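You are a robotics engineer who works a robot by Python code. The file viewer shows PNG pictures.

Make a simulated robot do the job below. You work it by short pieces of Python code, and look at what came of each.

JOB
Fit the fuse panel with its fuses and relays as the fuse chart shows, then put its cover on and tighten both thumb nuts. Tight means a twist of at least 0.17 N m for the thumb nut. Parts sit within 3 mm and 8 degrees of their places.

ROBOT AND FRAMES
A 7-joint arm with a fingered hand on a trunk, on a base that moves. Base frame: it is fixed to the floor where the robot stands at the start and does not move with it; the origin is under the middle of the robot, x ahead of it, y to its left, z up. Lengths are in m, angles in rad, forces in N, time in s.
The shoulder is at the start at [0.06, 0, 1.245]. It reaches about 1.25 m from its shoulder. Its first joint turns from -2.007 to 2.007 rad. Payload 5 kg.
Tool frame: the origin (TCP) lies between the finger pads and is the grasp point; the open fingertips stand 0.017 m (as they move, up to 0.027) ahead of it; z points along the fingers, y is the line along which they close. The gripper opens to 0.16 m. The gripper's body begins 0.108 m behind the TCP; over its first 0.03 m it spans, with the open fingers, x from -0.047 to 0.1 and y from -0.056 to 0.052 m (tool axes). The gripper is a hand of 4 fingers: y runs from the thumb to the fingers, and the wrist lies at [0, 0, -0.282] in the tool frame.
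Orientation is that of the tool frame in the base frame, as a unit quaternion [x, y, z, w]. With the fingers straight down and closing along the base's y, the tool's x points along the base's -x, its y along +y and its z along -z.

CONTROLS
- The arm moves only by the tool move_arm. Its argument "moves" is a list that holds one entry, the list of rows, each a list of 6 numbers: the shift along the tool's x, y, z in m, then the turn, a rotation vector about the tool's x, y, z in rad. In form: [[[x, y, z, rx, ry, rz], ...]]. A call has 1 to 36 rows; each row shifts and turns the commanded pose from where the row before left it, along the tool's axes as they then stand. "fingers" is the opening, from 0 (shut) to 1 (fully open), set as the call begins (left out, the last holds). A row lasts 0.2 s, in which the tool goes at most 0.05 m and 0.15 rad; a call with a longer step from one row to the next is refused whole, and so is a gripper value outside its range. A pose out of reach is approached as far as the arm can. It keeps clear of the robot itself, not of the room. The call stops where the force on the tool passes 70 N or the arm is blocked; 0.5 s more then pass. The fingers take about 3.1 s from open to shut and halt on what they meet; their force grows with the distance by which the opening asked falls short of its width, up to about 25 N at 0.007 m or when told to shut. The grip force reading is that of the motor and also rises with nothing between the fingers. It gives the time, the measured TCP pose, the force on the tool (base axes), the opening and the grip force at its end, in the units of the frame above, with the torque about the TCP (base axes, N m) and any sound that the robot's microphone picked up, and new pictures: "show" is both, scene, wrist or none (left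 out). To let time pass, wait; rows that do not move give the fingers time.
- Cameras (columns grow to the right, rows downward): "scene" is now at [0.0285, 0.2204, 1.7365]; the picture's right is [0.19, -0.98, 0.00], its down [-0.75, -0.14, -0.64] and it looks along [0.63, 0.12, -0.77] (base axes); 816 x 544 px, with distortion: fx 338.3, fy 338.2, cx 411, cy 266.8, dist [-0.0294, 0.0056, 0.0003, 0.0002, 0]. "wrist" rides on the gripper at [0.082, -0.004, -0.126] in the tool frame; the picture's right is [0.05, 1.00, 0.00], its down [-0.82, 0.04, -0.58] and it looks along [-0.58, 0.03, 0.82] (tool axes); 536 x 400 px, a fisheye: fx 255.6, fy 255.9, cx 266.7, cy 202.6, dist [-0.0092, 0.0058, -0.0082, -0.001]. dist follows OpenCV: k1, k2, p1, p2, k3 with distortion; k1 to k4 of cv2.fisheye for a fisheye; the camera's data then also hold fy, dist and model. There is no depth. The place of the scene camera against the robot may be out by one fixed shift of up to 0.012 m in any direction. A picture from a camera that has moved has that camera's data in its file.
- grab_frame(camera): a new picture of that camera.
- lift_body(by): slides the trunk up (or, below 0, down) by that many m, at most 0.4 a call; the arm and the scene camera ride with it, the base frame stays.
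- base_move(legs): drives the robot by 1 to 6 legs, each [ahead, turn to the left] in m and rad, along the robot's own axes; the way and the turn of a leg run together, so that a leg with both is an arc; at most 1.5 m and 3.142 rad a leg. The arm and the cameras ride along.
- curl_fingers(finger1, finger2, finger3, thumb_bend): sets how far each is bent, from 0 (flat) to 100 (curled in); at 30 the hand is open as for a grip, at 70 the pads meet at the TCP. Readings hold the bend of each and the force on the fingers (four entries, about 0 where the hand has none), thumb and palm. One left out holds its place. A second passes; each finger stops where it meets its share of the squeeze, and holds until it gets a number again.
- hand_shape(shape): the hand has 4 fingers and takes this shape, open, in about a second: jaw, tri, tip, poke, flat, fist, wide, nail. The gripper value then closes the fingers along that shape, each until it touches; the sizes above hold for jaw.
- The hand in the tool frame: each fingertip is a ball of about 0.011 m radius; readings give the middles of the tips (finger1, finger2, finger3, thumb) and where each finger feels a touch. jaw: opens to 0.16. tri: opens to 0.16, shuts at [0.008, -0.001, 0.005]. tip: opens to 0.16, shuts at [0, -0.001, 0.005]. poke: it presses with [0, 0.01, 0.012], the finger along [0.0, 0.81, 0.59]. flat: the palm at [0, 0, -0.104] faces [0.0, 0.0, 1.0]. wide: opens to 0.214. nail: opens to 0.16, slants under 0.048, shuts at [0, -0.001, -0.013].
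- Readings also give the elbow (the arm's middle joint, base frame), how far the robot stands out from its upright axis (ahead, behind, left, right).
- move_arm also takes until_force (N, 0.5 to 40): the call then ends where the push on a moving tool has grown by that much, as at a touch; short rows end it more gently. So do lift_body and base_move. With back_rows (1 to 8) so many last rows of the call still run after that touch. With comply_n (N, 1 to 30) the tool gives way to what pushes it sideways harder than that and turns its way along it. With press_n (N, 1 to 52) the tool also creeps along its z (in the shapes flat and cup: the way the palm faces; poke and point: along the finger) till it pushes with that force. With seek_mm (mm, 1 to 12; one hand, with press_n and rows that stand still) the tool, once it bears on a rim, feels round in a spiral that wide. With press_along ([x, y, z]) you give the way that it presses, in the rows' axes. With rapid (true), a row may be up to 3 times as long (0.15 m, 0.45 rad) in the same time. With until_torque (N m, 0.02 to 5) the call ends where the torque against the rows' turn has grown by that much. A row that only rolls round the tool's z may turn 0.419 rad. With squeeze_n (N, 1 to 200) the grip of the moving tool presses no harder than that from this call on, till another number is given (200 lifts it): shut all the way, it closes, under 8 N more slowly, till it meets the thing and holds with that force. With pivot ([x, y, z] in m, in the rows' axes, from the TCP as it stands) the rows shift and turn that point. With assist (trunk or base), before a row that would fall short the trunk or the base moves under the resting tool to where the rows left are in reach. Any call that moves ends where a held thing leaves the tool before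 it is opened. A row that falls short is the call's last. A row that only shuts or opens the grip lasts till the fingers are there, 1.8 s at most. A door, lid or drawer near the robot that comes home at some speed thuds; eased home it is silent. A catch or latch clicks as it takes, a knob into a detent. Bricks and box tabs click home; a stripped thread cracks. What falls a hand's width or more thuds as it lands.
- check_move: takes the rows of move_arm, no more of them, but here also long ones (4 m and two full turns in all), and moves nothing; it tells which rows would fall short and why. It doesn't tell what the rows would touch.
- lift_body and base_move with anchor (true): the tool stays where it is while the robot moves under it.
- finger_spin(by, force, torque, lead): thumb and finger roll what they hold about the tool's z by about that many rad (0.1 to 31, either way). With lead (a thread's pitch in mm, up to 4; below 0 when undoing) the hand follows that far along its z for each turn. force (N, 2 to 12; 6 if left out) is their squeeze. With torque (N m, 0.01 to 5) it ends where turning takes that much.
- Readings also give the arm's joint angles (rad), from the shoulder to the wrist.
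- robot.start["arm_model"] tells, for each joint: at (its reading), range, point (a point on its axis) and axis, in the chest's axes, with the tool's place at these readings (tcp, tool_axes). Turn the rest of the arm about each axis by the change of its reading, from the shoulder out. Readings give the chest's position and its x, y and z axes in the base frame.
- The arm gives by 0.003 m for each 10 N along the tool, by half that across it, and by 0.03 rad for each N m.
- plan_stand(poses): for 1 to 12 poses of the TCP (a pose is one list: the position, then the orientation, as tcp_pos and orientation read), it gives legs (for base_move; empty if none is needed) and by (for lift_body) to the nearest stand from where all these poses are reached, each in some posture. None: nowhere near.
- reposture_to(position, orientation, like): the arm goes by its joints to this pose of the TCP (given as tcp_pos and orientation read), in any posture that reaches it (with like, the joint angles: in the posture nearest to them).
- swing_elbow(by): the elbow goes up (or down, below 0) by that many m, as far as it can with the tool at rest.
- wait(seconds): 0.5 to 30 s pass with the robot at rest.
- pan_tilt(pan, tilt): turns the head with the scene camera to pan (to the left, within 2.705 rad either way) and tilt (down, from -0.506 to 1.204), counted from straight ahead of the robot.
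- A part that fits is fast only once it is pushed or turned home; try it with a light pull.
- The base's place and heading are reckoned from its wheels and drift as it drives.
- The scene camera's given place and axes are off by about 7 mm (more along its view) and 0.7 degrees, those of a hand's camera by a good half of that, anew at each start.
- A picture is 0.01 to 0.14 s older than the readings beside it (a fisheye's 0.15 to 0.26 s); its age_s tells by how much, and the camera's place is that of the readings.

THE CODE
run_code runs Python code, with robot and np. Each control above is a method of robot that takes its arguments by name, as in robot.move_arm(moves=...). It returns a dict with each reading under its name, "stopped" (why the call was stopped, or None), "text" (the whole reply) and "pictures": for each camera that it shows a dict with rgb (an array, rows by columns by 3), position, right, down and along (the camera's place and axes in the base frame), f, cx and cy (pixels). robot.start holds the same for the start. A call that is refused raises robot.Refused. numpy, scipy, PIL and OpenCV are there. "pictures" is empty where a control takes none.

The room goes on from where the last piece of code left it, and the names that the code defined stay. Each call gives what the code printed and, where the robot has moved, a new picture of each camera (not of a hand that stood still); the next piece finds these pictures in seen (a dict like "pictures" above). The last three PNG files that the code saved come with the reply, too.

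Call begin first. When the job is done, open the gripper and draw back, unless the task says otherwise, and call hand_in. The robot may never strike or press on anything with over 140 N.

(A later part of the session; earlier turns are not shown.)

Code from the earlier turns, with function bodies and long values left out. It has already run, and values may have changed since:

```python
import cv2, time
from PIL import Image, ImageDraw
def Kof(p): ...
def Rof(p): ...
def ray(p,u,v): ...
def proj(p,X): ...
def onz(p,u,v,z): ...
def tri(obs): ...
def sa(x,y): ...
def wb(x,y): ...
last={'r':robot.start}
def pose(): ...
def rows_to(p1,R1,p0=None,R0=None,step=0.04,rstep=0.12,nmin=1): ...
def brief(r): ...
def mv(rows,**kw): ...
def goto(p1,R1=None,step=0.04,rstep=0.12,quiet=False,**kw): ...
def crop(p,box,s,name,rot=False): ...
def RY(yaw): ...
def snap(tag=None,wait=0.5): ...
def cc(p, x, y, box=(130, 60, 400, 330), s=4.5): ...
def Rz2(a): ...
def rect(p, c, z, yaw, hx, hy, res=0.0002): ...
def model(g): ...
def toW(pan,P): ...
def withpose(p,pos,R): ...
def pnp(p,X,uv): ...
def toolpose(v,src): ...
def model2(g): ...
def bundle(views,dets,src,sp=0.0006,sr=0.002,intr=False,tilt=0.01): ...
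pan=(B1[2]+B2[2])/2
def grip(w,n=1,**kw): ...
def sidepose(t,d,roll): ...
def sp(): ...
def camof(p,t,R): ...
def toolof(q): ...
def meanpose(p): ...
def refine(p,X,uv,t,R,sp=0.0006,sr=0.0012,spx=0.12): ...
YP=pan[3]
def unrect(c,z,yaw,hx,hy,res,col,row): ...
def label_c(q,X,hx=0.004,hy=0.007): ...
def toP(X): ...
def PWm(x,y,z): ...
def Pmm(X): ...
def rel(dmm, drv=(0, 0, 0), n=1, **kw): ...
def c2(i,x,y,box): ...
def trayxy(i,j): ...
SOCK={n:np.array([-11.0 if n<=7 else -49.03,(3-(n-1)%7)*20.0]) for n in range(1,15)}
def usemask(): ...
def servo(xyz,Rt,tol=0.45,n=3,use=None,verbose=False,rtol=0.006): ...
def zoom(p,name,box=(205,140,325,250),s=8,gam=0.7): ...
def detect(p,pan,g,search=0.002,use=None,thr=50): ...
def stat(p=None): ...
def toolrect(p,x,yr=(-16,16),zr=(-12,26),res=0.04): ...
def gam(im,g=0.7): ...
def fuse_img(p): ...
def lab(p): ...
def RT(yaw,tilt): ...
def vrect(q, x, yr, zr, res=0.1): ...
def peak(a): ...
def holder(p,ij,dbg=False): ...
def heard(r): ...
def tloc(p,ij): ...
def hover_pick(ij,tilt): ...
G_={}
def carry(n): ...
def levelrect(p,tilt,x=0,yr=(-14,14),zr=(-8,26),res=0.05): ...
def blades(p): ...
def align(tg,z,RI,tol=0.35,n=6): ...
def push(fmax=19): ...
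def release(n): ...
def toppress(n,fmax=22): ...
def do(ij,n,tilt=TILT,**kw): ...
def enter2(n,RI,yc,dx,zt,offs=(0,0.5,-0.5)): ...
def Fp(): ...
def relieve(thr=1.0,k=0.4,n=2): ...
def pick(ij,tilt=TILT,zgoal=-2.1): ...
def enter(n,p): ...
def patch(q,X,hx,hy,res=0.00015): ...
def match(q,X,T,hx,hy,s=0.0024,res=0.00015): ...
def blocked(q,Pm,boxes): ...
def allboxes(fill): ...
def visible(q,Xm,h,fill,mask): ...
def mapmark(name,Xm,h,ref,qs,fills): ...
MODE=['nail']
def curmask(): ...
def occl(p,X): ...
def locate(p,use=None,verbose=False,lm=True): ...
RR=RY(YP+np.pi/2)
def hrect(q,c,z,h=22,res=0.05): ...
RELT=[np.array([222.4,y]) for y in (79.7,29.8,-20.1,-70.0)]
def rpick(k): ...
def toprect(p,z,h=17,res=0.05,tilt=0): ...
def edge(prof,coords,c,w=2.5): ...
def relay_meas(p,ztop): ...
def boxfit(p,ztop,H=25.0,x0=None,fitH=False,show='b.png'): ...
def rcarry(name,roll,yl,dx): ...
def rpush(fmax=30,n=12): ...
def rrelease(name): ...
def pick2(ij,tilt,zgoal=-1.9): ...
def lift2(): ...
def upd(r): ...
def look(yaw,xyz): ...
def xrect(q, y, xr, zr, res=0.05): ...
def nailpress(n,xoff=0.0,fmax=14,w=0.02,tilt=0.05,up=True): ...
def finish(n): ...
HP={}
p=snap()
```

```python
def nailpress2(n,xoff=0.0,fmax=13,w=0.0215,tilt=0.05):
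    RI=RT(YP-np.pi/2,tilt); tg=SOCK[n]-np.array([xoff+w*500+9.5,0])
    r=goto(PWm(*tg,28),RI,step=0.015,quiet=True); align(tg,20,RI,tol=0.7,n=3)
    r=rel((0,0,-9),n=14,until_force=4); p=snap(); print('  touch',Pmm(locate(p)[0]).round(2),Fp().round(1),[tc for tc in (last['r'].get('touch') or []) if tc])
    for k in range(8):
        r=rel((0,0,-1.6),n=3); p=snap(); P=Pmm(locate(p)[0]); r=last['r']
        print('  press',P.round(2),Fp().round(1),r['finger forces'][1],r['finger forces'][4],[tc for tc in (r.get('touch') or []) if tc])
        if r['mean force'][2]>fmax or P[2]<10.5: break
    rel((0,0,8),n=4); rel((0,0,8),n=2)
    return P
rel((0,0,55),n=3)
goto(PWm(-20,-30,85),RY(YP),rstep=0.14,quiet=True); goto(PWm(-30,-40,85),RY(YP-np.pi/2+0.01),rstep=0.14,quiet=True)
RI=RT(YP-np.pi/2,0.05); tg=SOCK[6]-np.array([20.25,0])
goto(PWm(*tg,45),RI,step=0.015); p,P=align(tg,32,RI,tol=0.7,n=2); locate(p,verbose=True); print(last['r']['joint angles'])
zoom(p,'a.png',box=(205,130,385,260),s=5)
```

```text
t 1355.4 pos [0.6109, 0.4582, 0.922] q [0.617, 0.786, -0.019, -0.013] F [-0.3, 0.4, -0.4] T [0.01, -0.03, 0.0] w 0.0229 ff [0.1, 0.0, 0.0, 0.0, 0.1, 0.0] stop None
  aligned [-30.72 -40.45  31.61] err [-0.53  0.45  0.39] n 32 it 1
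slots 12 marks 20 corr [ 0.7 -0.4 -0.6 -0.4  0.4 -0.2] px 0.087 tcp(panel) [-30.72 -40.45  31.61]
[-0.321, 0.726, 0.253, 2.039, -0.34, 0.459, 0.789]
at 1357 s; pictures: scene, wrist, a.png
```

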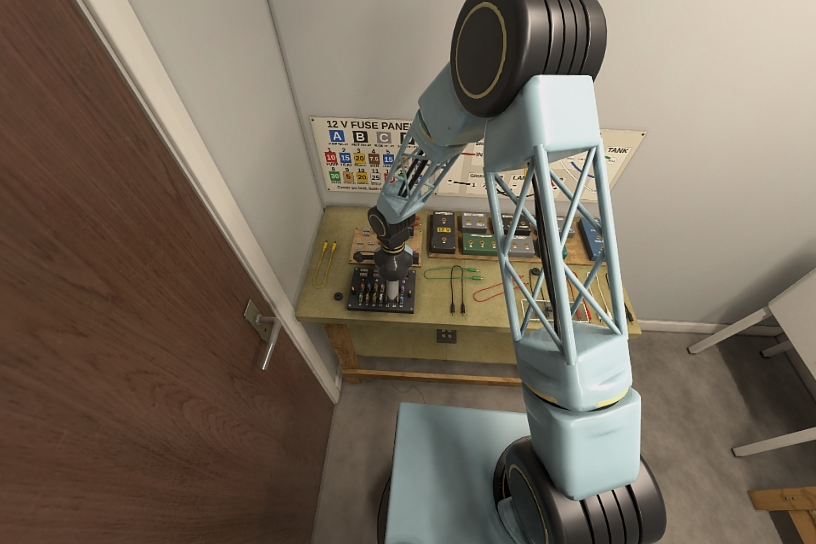

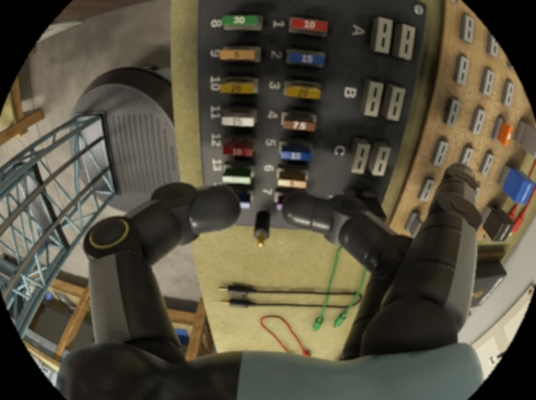

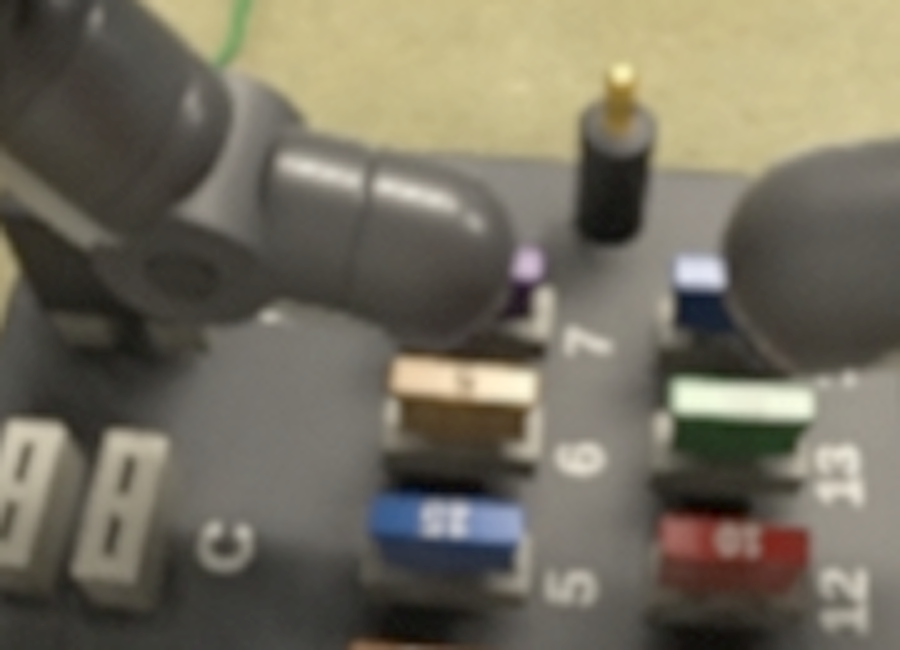

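```python
for n,xo in ((13,0),(14,0),(6,1.5)):
    print('fuse',n); HP[n]=nailpress2(n,xo,fmax=12)
p=snap(); zoom(p,'a.png',box=(205,130,385,260),s=5)
```

```text
fuse 13
  aligned [-68.77 -40.23  19.47] err [-0.51  0.23  0.53] n 30 it 3
  touch [-68.85 -39.76  18.93] [1.5 0.2 5.2] [[-0.0305, 0.1224, -0.0164]]
  press [-68.84 -40.28  18.19] [1.  0.3 6.1] 0.0 0.0 [[-0.0301, 0.1233, -0.0174]]
  press [-69.44 -40.01  17.07] [ 1.4 -0.1  6.6] 0.0 0.1 [[-0.0299, 0.1242, -0.0192]]
  press [-69.16 -39.42  16.26] [ 2.2 -0.6  8. ] 0.0 0.0 [[-0.0299, 0.1245, -0.0186]]
  press [-69.27 -39.97  15.81] [ 3.6 -0.9  9. ] 0.0 0.1 [[-0.0302, 0.1235, -0.0192]]
  press [-68.97 -40.28  14.8 ] [ 2.9  0.2 10.6] 0.0 0.0 [[-0.0305, 0.1236, -0.0192]]
  press [-68.23 -39.52  13.75] [ 2.3 -0.3 12.6] 0.0 0.0 [[-0.0302, 0.1232, -0.019]]
fuse 14
  aligned [-69.15 -60.03  20.11] err [-0.13  0.03 -0.11] n 32 it 1
  touch [-68.29 -59.8   14.4 ] [-0.2 -0.3  2.9] [[-0.0009, 0.0181, -0.0019]]
  press [-68.46 -60.02  14.03] [-0.9  0.   5.2] 4.7 0.1 [[0.0004, 0.0181, -0.0019]]
  press [-68.64 -60.11  13.38] [-0.1 -0.4  9.1] 8.8 0.0 [[-0.0003, 0.0192, -0.0016]]
  press [-69.09 -60.05  13.03] [-0.1 -0.3 10.7] 10.5 0.0 [[0.0003, 0.0192, -0.0021]]
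  press [-68.68 -59.94  12.16] [-0.3 -0.5 11.9] 12.8 0.0 [[0.0, 0.0197, -0.0019]]
  press [-68.73 -59.85  11.92] [-0.9 -0.7 16.4] 16.3 0.0 [[0.0005, 0.0183, -0.0021]]
fuse 6
  aligned [-32.31 -39.96  19.22] err [-0.44 -0.04  0.78] n 31 it 1
  touch [-33.05 -39.72  13.54] [ 0.3 -0.4  3.5] [[0.0, 0.0226, -0.0013]]
  press [-33.09 -39.54  13.07] [ 0.2 -0.1  5.3] 4.8 0.0 [[0.0008, 0.022, -0.0015]]
  press [-32.62 -39.28  12.89] [ 0.1 -0.1  8. ] 8.4 0.0 [[0.0001, 0.0219, -0.0021]]
  press [-32.75 -39.69  12.93] [ 1.  -0.1 11.4] 11.2 0.0 [[0.0005, 0.0223, -0.0026]]
  press [-32.62 -39.21  12.36] [ 0.8 -0.1 15.6] 14.8 0.5 [[0.0003, 0.0224, -0.0019], [-0.0001, -0.021, -0.0008]]
at 1408 s; pictures: scene, wrist, a.png
```

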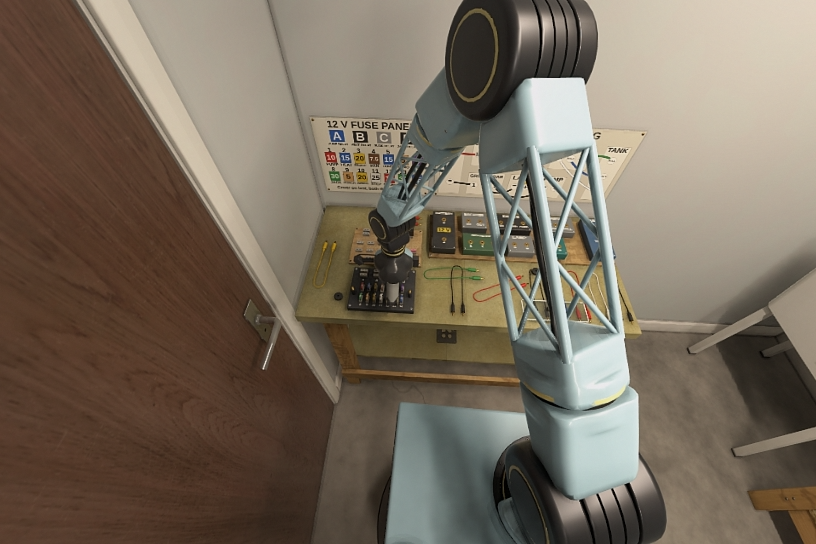

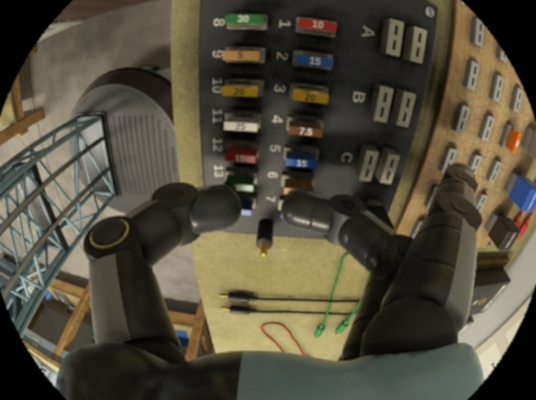

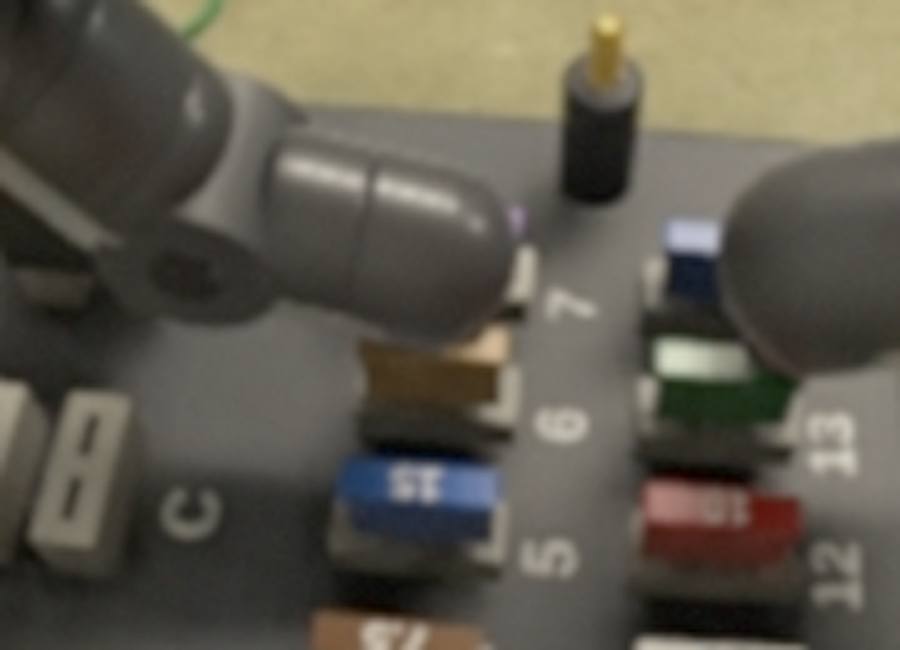

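```python
def nailpress3(n,yaw,xoff=0.0,fmax=13,w=0.0215,tilt=0.05):
    RI=RT(yaw,tilt); yv=Rz2(YP).T@RY(yaw).apply([0,1,0])[:2]; tg=SOCK[n]-yv*(xoff+w*500+9.5)
    r=goto(PWm(*tg,28),RI,step=0.015,quiet=True); align(tg,21,RI,tol=0.7,n=3)
    r=rel((0,0,-10),n=14,until_force=3); p=snap(); P=Pmm(locate(p)[0]); tc=[tc for tc in (last['r'].get('touch') or []) if tc]; print('  touch',P.round(2),Fp().round(1),tc)
    for k in range(8):
        if any(abs(t[1])>0.03 for t in tc) or (P[2]>16 and Fp()[2]>1.5): print('wrong touch'); break
        r=rel((0,0,-1.6),n=3); p=snap(); P=Pmm(locate(p)[0]); r=last['r']; tc=[tc for tc in (r.get('touch') or []) if tc]
        print('  press',P.round(2),Fp().round(1),r['finger forces'][1],r['finger forces'][4],tc)
        if r['mean force'][2]>fmax or P[2]<10.5: break
    rel((0,0,8),n=4); rel((0,0,10),n=2)
    return P
HP[7]=nailpress3(7,YP-np.pi/2,xoff=2,fmax=12)
rel((0,0,10),n=2)
HP[13]=nailpress3(13,YP-np.pi/2-0.24,xoff=0,fmax=12)
rel((0,0,40),n=3)
q=look(YP-np.pi/2,(30,-100,75)); p=last_p=q
Image.fromarray(hrect(q,(42,-63),28.8,h=30,res=0.06)).save('a.png')
```

```text
aligned [-33.61 -59.97  20.93] err [ 0.36 -0.03  0.07] n 29 it 2
  touch [-33.68 -60.34  12.97] [ 0.6 -0.9  2.6] [[-0.0005, 0.0219, -0.0023]]
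  press [-32.93 -60.14  11.98] [ 0.3 -1.   8. ] 8.4 0.1 [[0.0003, 0.0202, -0.0017]]
  press [-34.23 -60.54  12.28] [-0.6 -0.1 11.5] 12.2 0.1 [[-0.0006, 0.0211, -0.0022]]
  press [-34.18 -60.12  12.29] [-1.4 -1.2 15.6] 15.6 0.0 [[-0.0001, 0.0198, -0.0021]]
  aligned [-68.22 -34.64  21.03] err [-0.48 -0.54 -0.03] n 33 it 1
  touch [-68.17 -34.44  13.72] [ 0.1 -0.3  3.2] [[0.0005, 0.0216, -0.0012]]
  press [-68.51 -34.88  13.21] [ 0.4 -0.2  4.5] 4.7 0.0 [[-0.0002, 0.0205, -0.0015]]
  press [-67.85 -35.05  12.65] [ 0.1 -0.2  8.1] 7.9 0.0 [[-0.0001, 0.0213, -0.0025]]
  press [-68.07 -34.59  12.67] [-0.6  0.3 11.1] 10.9 0.0 [[-0.0012, 0.0203, -0.0022]]
  press [-68.62 -34.62  12.42] [-1.  -0.2 13.4] 13.5 0.1 [[-0.0008, 0.021, -0.0024]]
slots 6 marks 8 corr [ 1.4 -0.7  0.2  0.1  0.3  0.6] px 0.089 tcp(panel) [ 30.04 -99.71  77.73]
at 1440 s; pictures: scene, wrist, a.png
```

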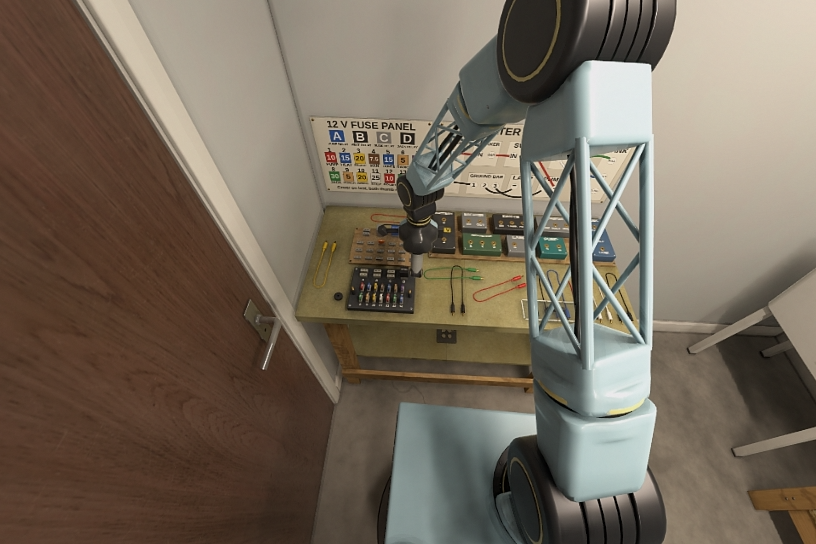

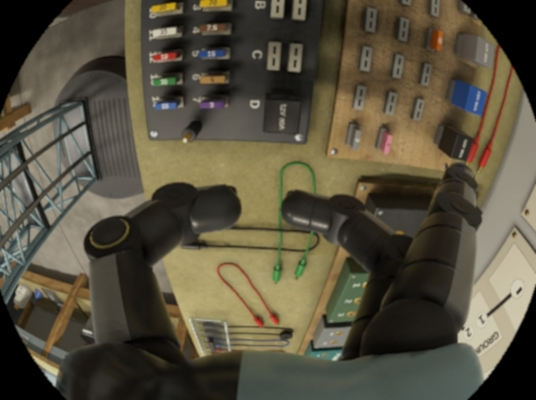

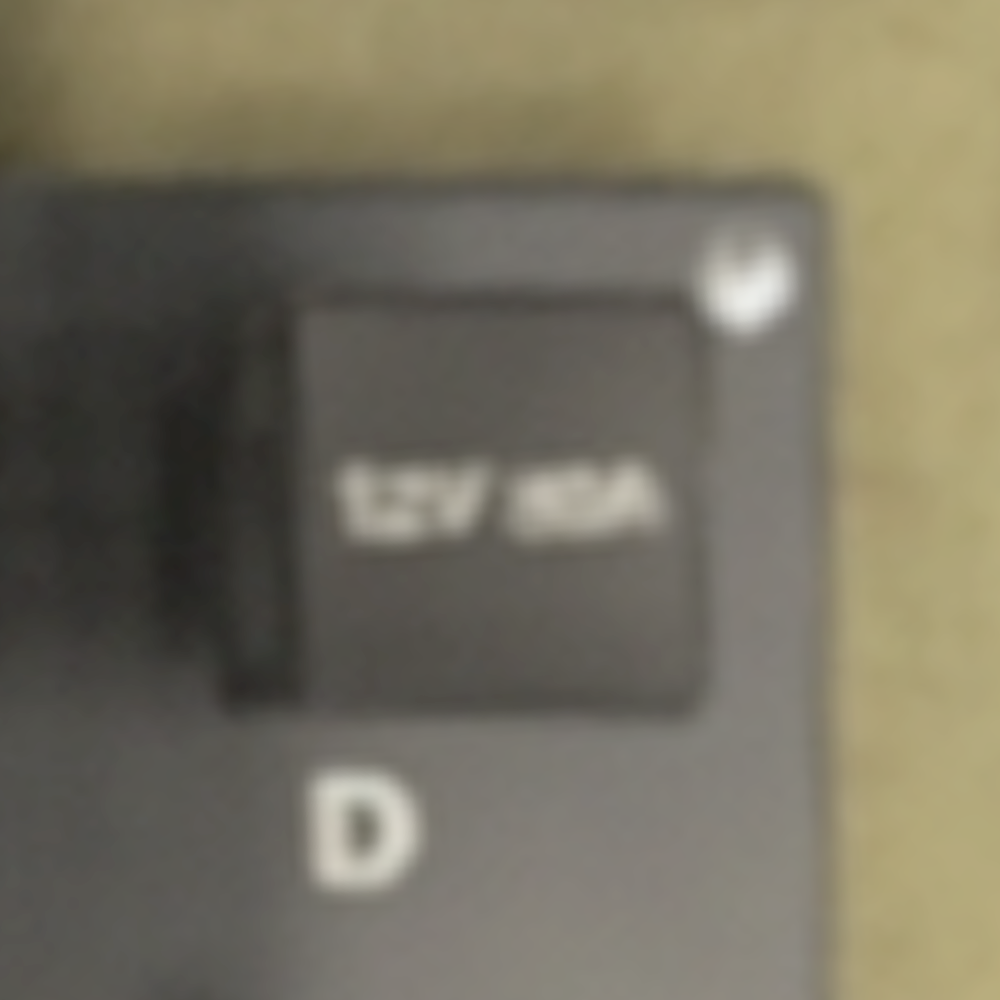

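```python
rel((0,0,15),n=2)
goto(PWm(60,-30,95),RY(YP),rstep=0.14,quiet=True); goto(PWm(120,-20,95),RR,rstep=0.14,quiet=True)
upd(robot.hand_shape(shape='tip')); MODE[0]='tip'; grip(0.036,n=14,squeeze_n=200); print(last['r']['fingertips'])
c=RELT[2]; print(c)
goto(PWm(*(c-[0.7,0]),75),RR,quiet=True); goto(PWm(*(c-[0.7,0]),42),RR,step=0.015)
p=snap(); t,R=locate(p,verbose=True); q=camof(p,t,R)
Image.fromarray(np.hstack([hrect(q,c,17.2,h=30,res=0.08)])).save('a.png')
```

```text
[[0.0301, 0.1249, -0.0147], [0.0007, 0.0279, 0.0069], [-0.0303, 0.1235, -0.0157], [-0.0005, -0.0303, 0.0039]]
[222.4 -20.1]
t 1454.6 pos [0.8503, 0.5383, 0.9174] q [0.786, -0.618, -0.003, 0.0] F [0.4, 0.0, 0.7] T [0.01, -0.01, 0.01] w 0.0349 ff [0.1, 0.0, 0.0, 0.0, 0.0, 0.0] stop None
slots 0 marks 3 corr [ 0.5  0.3 -0.5  0.4 -0.4 -0.2] px 0.089 tcp(panel) [219.69 -18.46  41.74]
at 1455 s; pictures: scene, wrist, a.png
```

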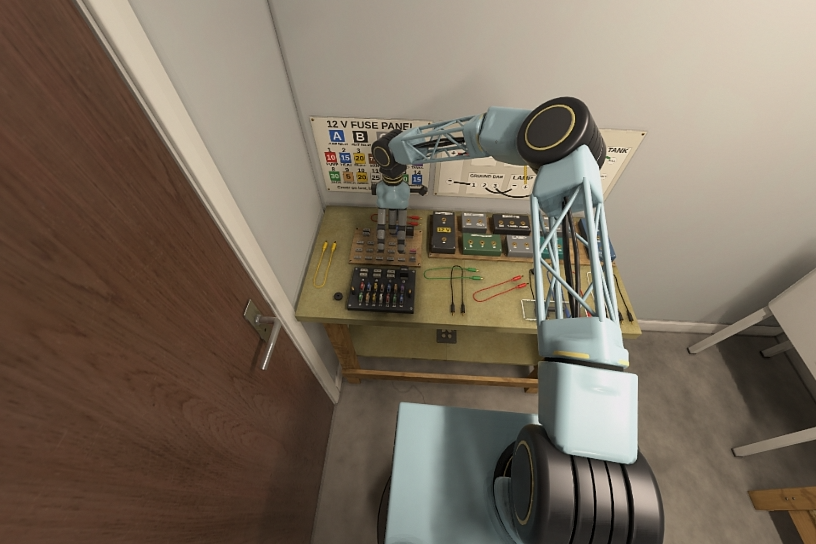

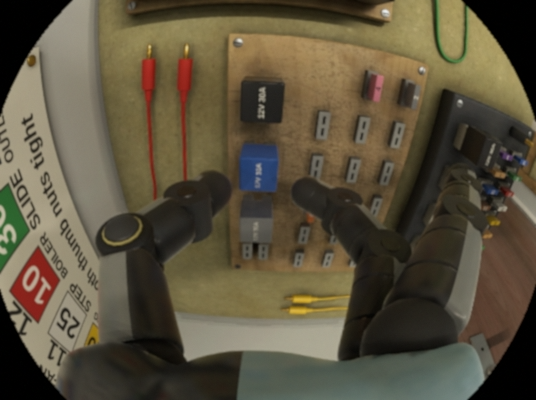

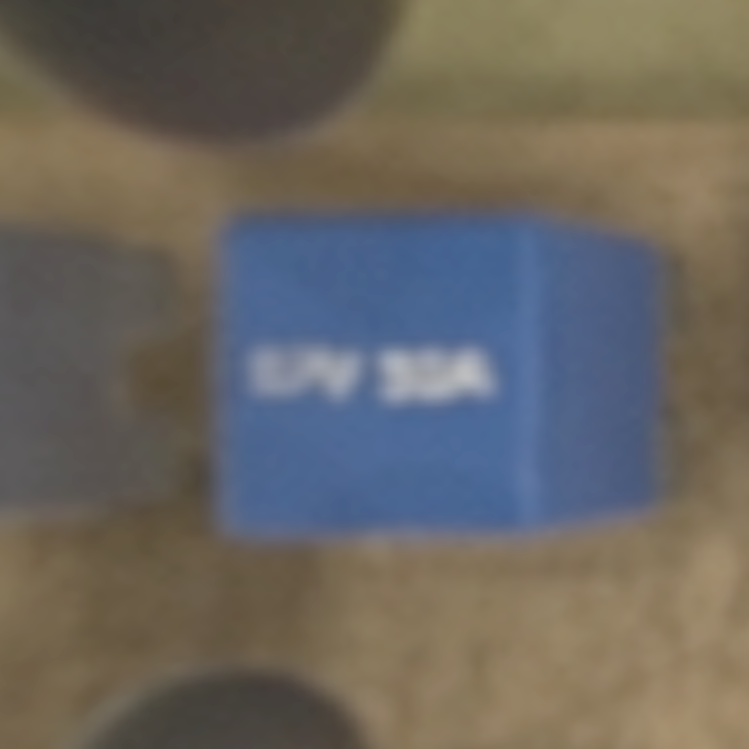

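```python
rpick(2)
x=boxfit(G_['p1'],G_['P'][2]-17.2,H=23.3)
```

```text
aligned [222.72 -20.67  36.13] err [-1.02  0.57 -0.13] n 3 it 2
  aligned [221.76 -19.91  13.56] err [-0.06 -0.19  0.44] n 3 it 1
  F [-0.07, 0.0, 0.08] T [-0.04, 0.01, 0.02] ff [0.0, 0.0, 0.0, 0.1, 0.0, 0.1] gf 0.1 w 0.0349 bend [2.0, 61.0, 2.0, 61.0] touch None 
  F [0.07, 0.15, 0.24] T [0.02, -0.02, 0.01] ff [0.0, 16.4, 0.0, 0.0, 16.5, 0.0] gf 17.1 w 0.0198 bend [26.0, 65.0, 25.0, 65.0] touch [None, [0.0, 0.0134, 0.0063], None, [-0.0009, -0.0135, 0.0036]] 
  F [0.21, 0.21, -0.18] T [0.02, 0.01, -0.01] ff [0.0, 16.9, 0.1, 0.0, 16.7, 0.1] gf 17.1 w 0.1372 bend [0.0, 65.0, 0.0, 65.0] touch [None, [-0.0002, 0.0134, 0.0057], None, [-0.0002, -0.0133, 0.004]] 
slots 0 marks 3 corr [ 0.3  0.2 -0.2 -0.2 -0.1 -0.5] px 0.152 tcp(panel) [221.62 -19.9   13.53]
  F [0.19, 0.26, 0.18] T [0.03, -0.01, -0.01] ff [0.0, 16.9, 0.0, 0.1, 16.8, 0.0] gf 17.3 w 0.1372 bend [0.0, 65.0, 0.0, 65.0] touch [None, [0.0004, 0.0127, 0.0056], None, [-0.0002, -0.013, 0.0043]] 
  F [0.12, 0.01, -0.37] T [0.02, 0.01, 0.01] ff [0.1, 17.1, 0.0, 0.0, 16.9, 0.0] gf 16.7 w 0.1372 bend [0.0, 65.0, 0.0, 65.0] touch [None, [0.0001, 0.0138, 0.0056], None, [-0.001, -0.0127, 0.0044]] 
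  F [-0.02, -0.05, -0.08] T [0.01, -0.01, 0.01] ff [0.1, 17.1, 0.0, 0.0, 17.1, 0.0] gf 17.4 w 0.1371 bend [0.0, 65.0, 0.0, 65.0] touch [None, [0.0002, 0.0126, 0.006], None, [-0.0003, -0.0131, 0.0044]] 
  F [-0.24, -0.07, -0.33] T [0.03, -0.01, -0.03] ff [0.0, 17.1, 0.0, 0.0, 17.1, 0.0] gf 17.0 w 0.1371 bend [0.0, 65.0, 0.0, 65.0] touch [None, [0.0002, 0.0128, 0.0061], None, [-0.0005, -0.0127, 0.0043]] 
box [ 1.565  0.156 -5.381  0.024  0.001 -0.018  0.032] sd [0.354 0.267 0.394 0.032 0.013 0.022 0.064] rms 1.88 blade centre [ 1.58 -0.6  25.91]
at 1472 s; pictures: scene, wrist, a.png, b.png
```

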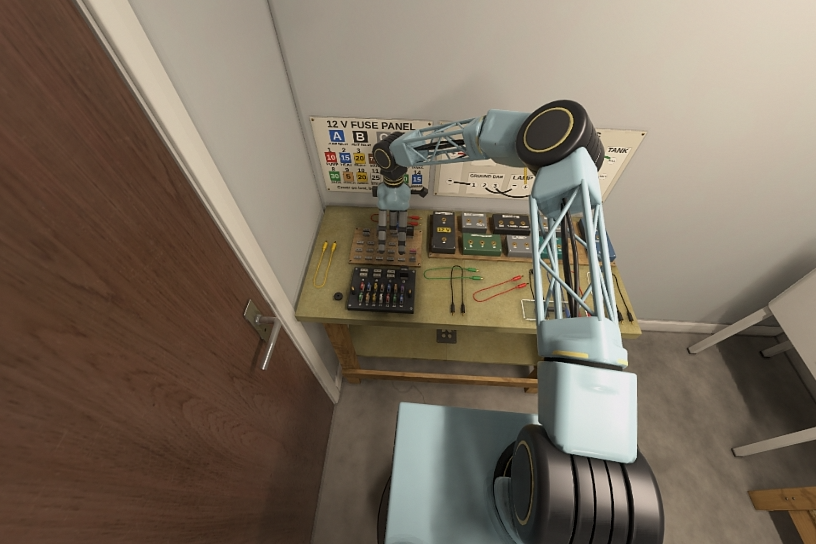

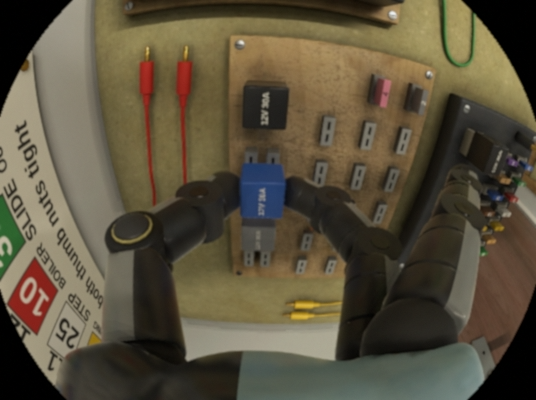

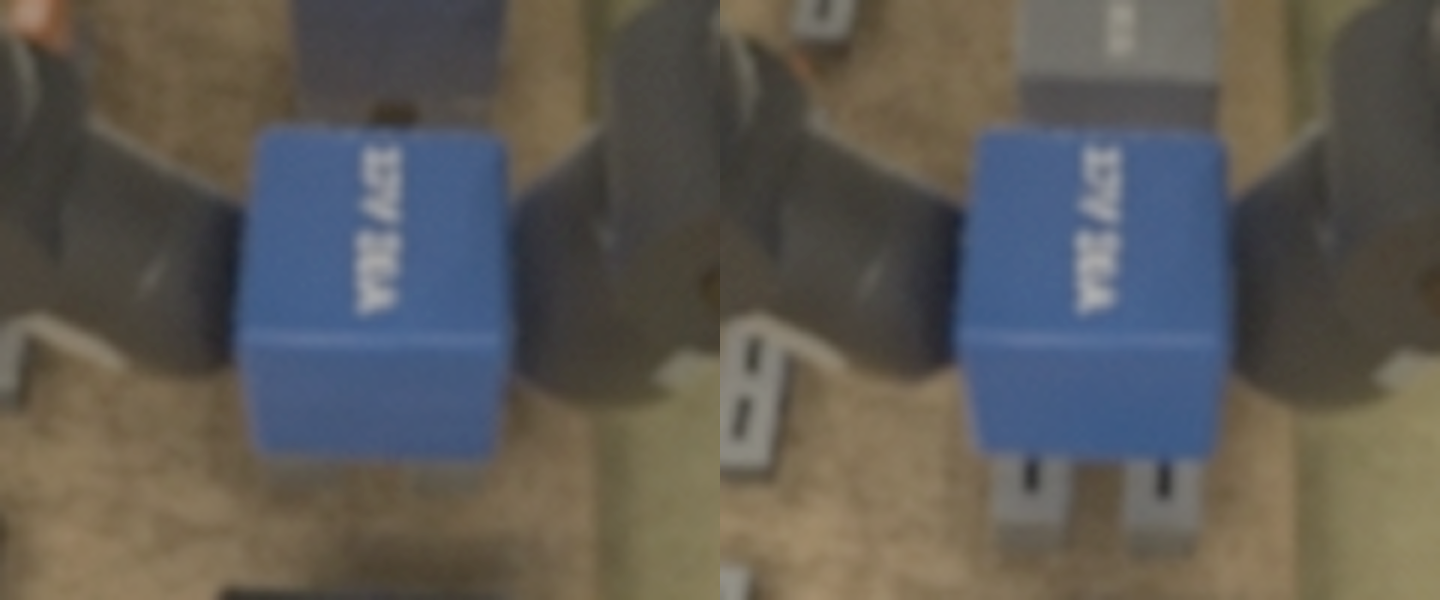

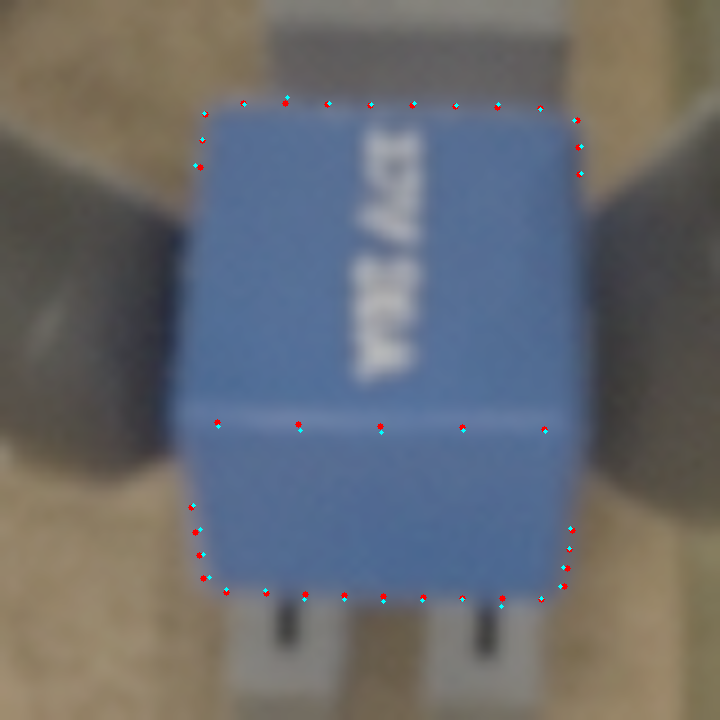

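```python
x0=boxfit(G_['p0'],G_['P'][2]-17.2,H=23.3,show=None); print((G_['p0']['loc'][1].inv()*RR).as_rotvec().round(3))
zs=rcarry('A',0.02,0.0,0.3)
Image.fromarray(np.hstack(zs)).save('a.png')
```

```text
box [ 2.28   0.055 -6.407  0.008 -0.005 -0.011  0.004] sd [0.279 0.167 0.312 0.018 0.01  0.016 0.05 ] rms 1.59 blade centre [ 2.11 -0.2  24.89]
[ 0.003  0.004 -0.003]
  aligned [42.   63.4  45.65] err [ 0.07 -0.1   0.35] n 22 it 2
  F [-0.25, -0.58, -0.58] T [0.02, -0.02, -0.01] ff [0.0, 17.1, 0.0, 0.0, 16.9, 0.0] gf 17.4 w 0.1371 bend [0.0, 65.0, 0.0, 65.0] touch [None, [-0.0001, 0.0126, 0.0056], None, [-0.0002, -0.0137, 0.0038]] 
  aligned [41.88 63.5  39.33] err [ 0.19 -0.2  -0.33] n 20 it 5
at 1485 s; pictures: scene, wrist, a.png
```

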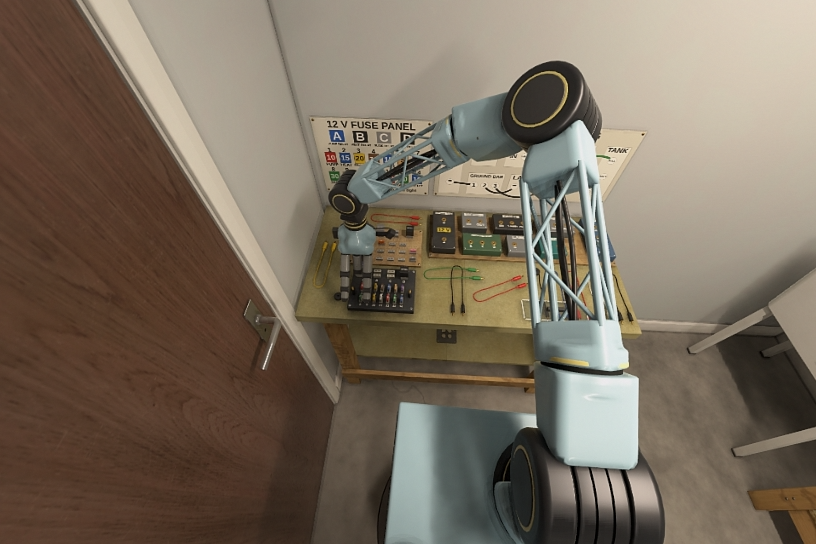

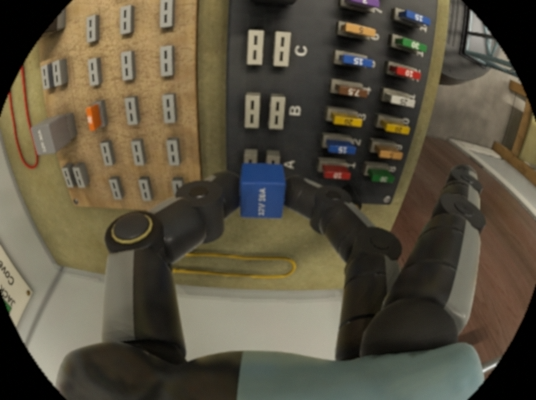

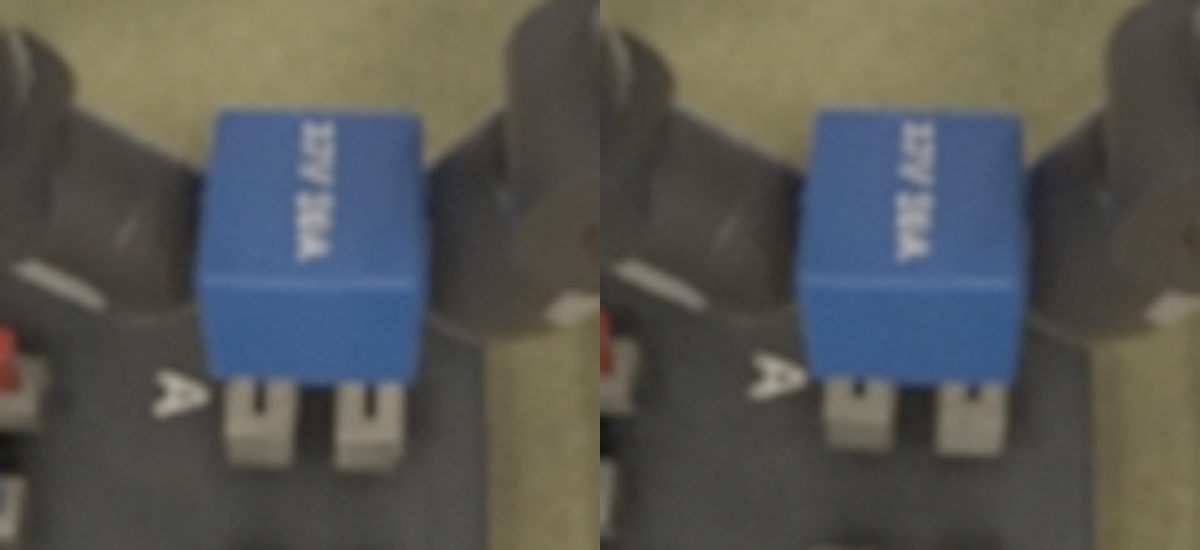

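```python
def rdesc():
    for k in range(7):
        r=rel((0,0,-2),n=3,until_force=4); p=snap(); P=Pmm(locate(p)[0]); print('  down',P.round(2),Fp().round(1),r['stopped'])
        if r['stopped'] or Fp()[2]>2.5: break
    return p,P
def rnudge():
    out=[]
    for d in (1.5,-3,1.5):
        rel((d,0,0),n=2); p=snap(); P=Pmm(locate(p)[0]); print('  nudge',d,P.round(2),Fp().round(1)); out.append(Fp())
    return out
p,P=rdesc(); z0=zoom(p,None,box=(205,130,325,240),s=5)
o=rnudge(); p=snap(); Image.fromarray(np.hstack([z0,zoom(p,None,box=(205,130,325,240),s=5)])).save('a.png')
```

```text
down [42.14 64.03 36.97] [ 0.2 -0.6 -0. ] None
  down [42.08 63.2  34.71] [0.8 0.2 0.2] None
  down [42.07 63.42 33.68] [ 1.2 -0.2  1.9] None
  down [42.15 63.39 32.1 ] [ 1.  -0.3  5.2] None
  nudge 1.5 [42.22 63.05 32.02] [-0.1  0.3  5.8]
  nudge -3 [41.62 63.24 31.62] [ 3.9 -0.4  5.4]
  nudge 1.5 [41.92 63.25 31.81] [ 1.1 -0.1  3.5]
at 1495 s; pictures: scene, wrist, a.png
```

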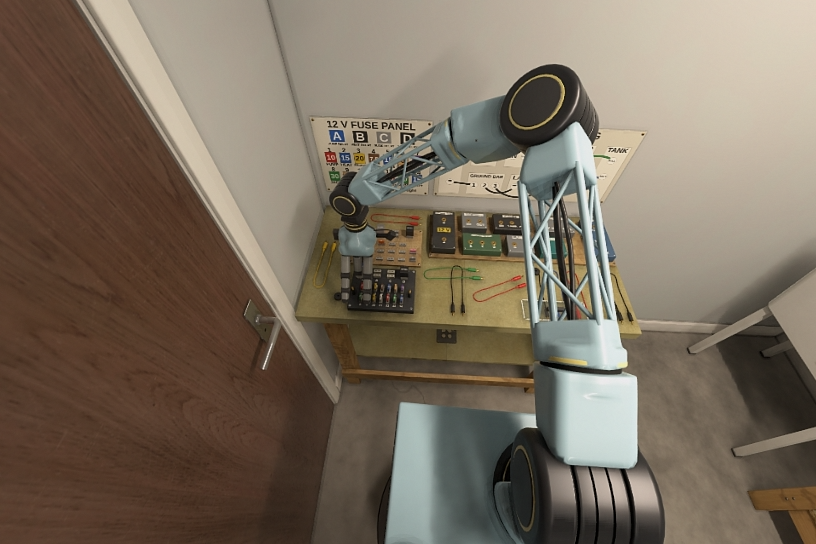

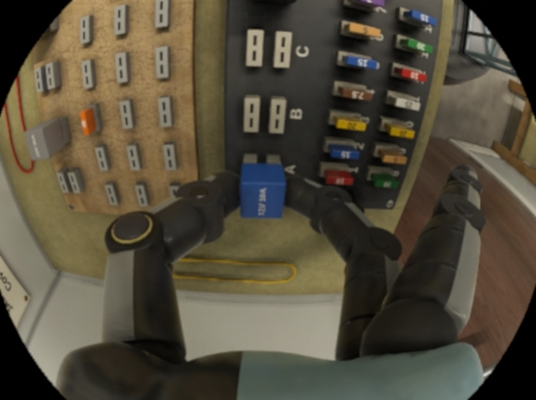

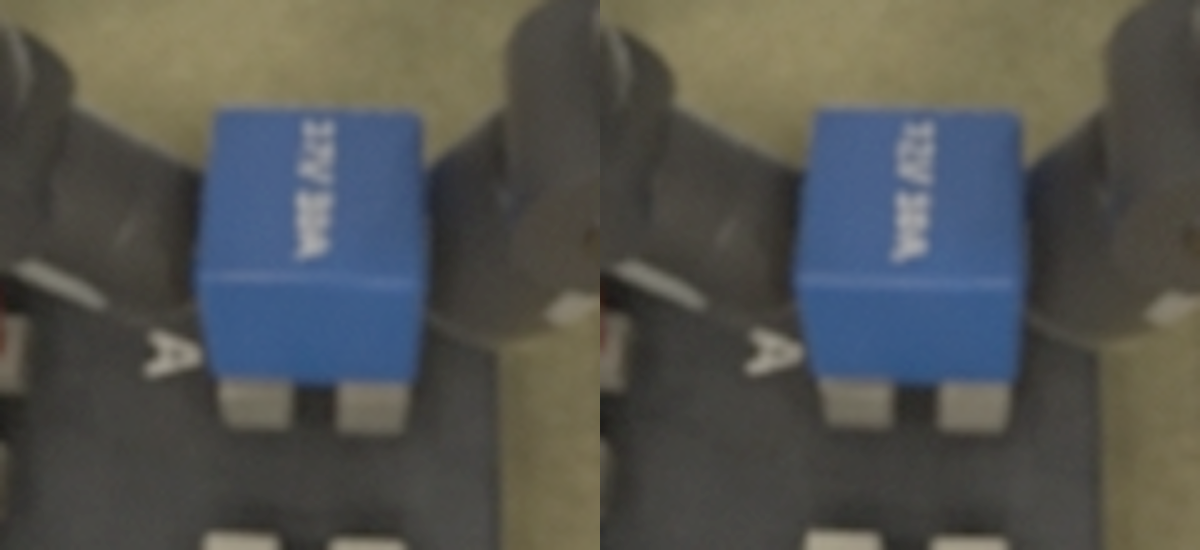

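```python
rel((0.8,0,0),n=1)
got=rpush(); print(got)
if got: rrelease('A')
```

```text
push [42.3 63.3 30.7] [ 0.2 -0.3  6.8] 18.1 18.1 [[0.0002, 0.014, 0.0058], [-0.0005, -0.0128, 0.0044]] []
  push [42.3 63.4 29.9] [-0.1  0.2  9.9] 18.5 18.5 [[0.0, 0.0133, 0.0061], [0.0, -0.0131, 0.004]] []
  push [42.5 63.4 29.1] [-0.7 -0.3 13.6] 19.7 19.2 [[0.0009, 0.0135, 0.0063], [-0.0002, -0.0134, 0.0043]] []
  push [42.6 63.8 28.1] [-0.4 -1.4 16.3] 20.7 19.9 [[0.0, 0.0127, 0.0064], [-0.0001, -0.0125, 0.004]] []
   >> 1502.3 heard: snap
  push [42.6 63.5 24.3] [ 0.1 -0.5 12.6] 20.3 19.8 [[-0.0007, 0.014, 0.0064], [0.0005, -0.013, 0.0038]] ['heard: snap']
True
  F [0.11, -0.1, 2.39] T [0.0, -0.01, 0.01] ff [0.0, 0.0, 0.1, 0.0, 0.0, 0.0] gf 0.0 w 0.037 bend [1.0, 61.0, 1.0, 61.0] touch None
at 1507 s; pictures: scene, wrist, a.png
```

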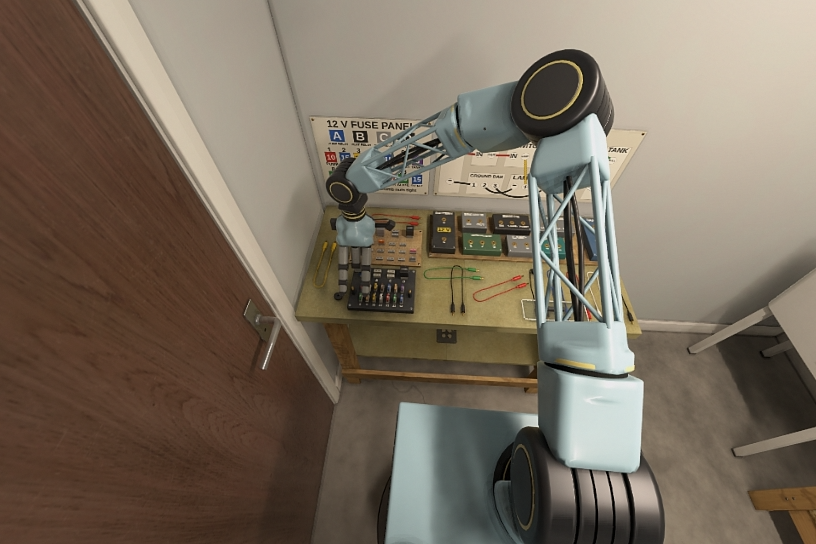

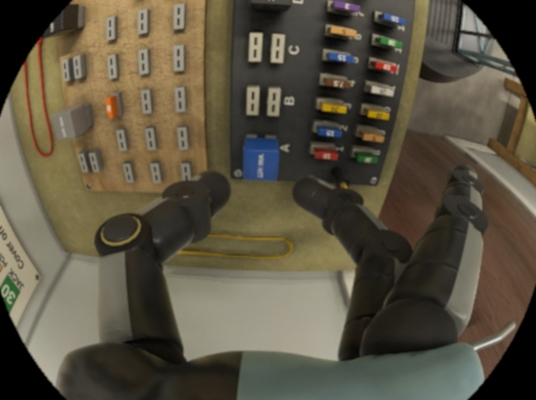

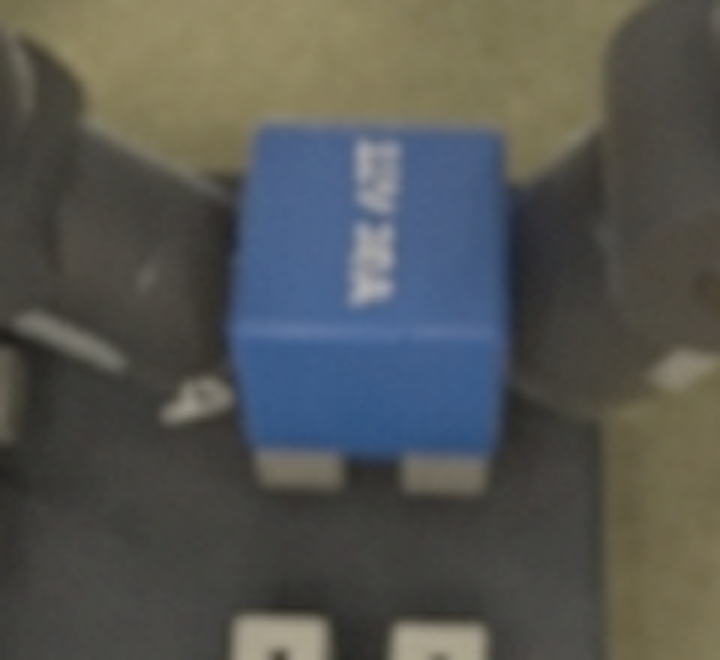

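```python
c=RELT[3]; print(c)
goto(PWm(*(c-[0.7,0]),80),RR,quiet=True); goto(PWm(*(c-[0.7,0]),42),RR,step=0.015)
p=snap(); t,R=locate(p,verbose=True); q=camof(p,t,R)
im=gam(rect(q,PWm(165,-55,0),pan[2]+0.0/1000,YP,0.085,0.085,0.0002)); 
for yy in (-40,-100):
    for xx in (128,98): cv2.circle(im,(int((85-(yy+55))/0.2),int((85-(xx-165))/0.2)),int(10.7/0.2),(255,0,0),1)
Image.fromarray(im).save('a.png'); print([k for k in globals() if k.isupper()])
```

```text
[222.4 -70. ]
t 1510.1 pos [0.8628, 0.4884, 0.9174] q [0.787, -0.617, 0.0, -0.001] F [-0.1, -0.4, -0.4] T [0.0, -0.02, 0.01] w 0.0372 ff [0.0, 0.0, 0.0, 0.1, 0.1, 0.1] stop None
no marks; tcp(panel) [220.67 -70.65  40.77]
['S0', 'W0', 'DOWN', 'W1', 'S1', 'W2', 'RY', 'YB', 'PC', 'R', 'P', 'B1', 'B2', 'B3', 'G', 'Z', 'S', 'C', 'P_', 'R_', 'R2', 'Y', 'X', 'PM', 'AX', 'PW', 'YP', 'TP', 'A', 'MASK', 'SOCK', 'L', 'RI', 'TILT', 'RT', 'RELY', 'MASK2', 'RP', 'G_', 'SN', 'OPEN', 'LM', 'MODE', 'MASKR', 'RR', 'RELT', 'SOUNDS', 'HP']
at 1511 s; pictures: scene, wrist, a.png
```

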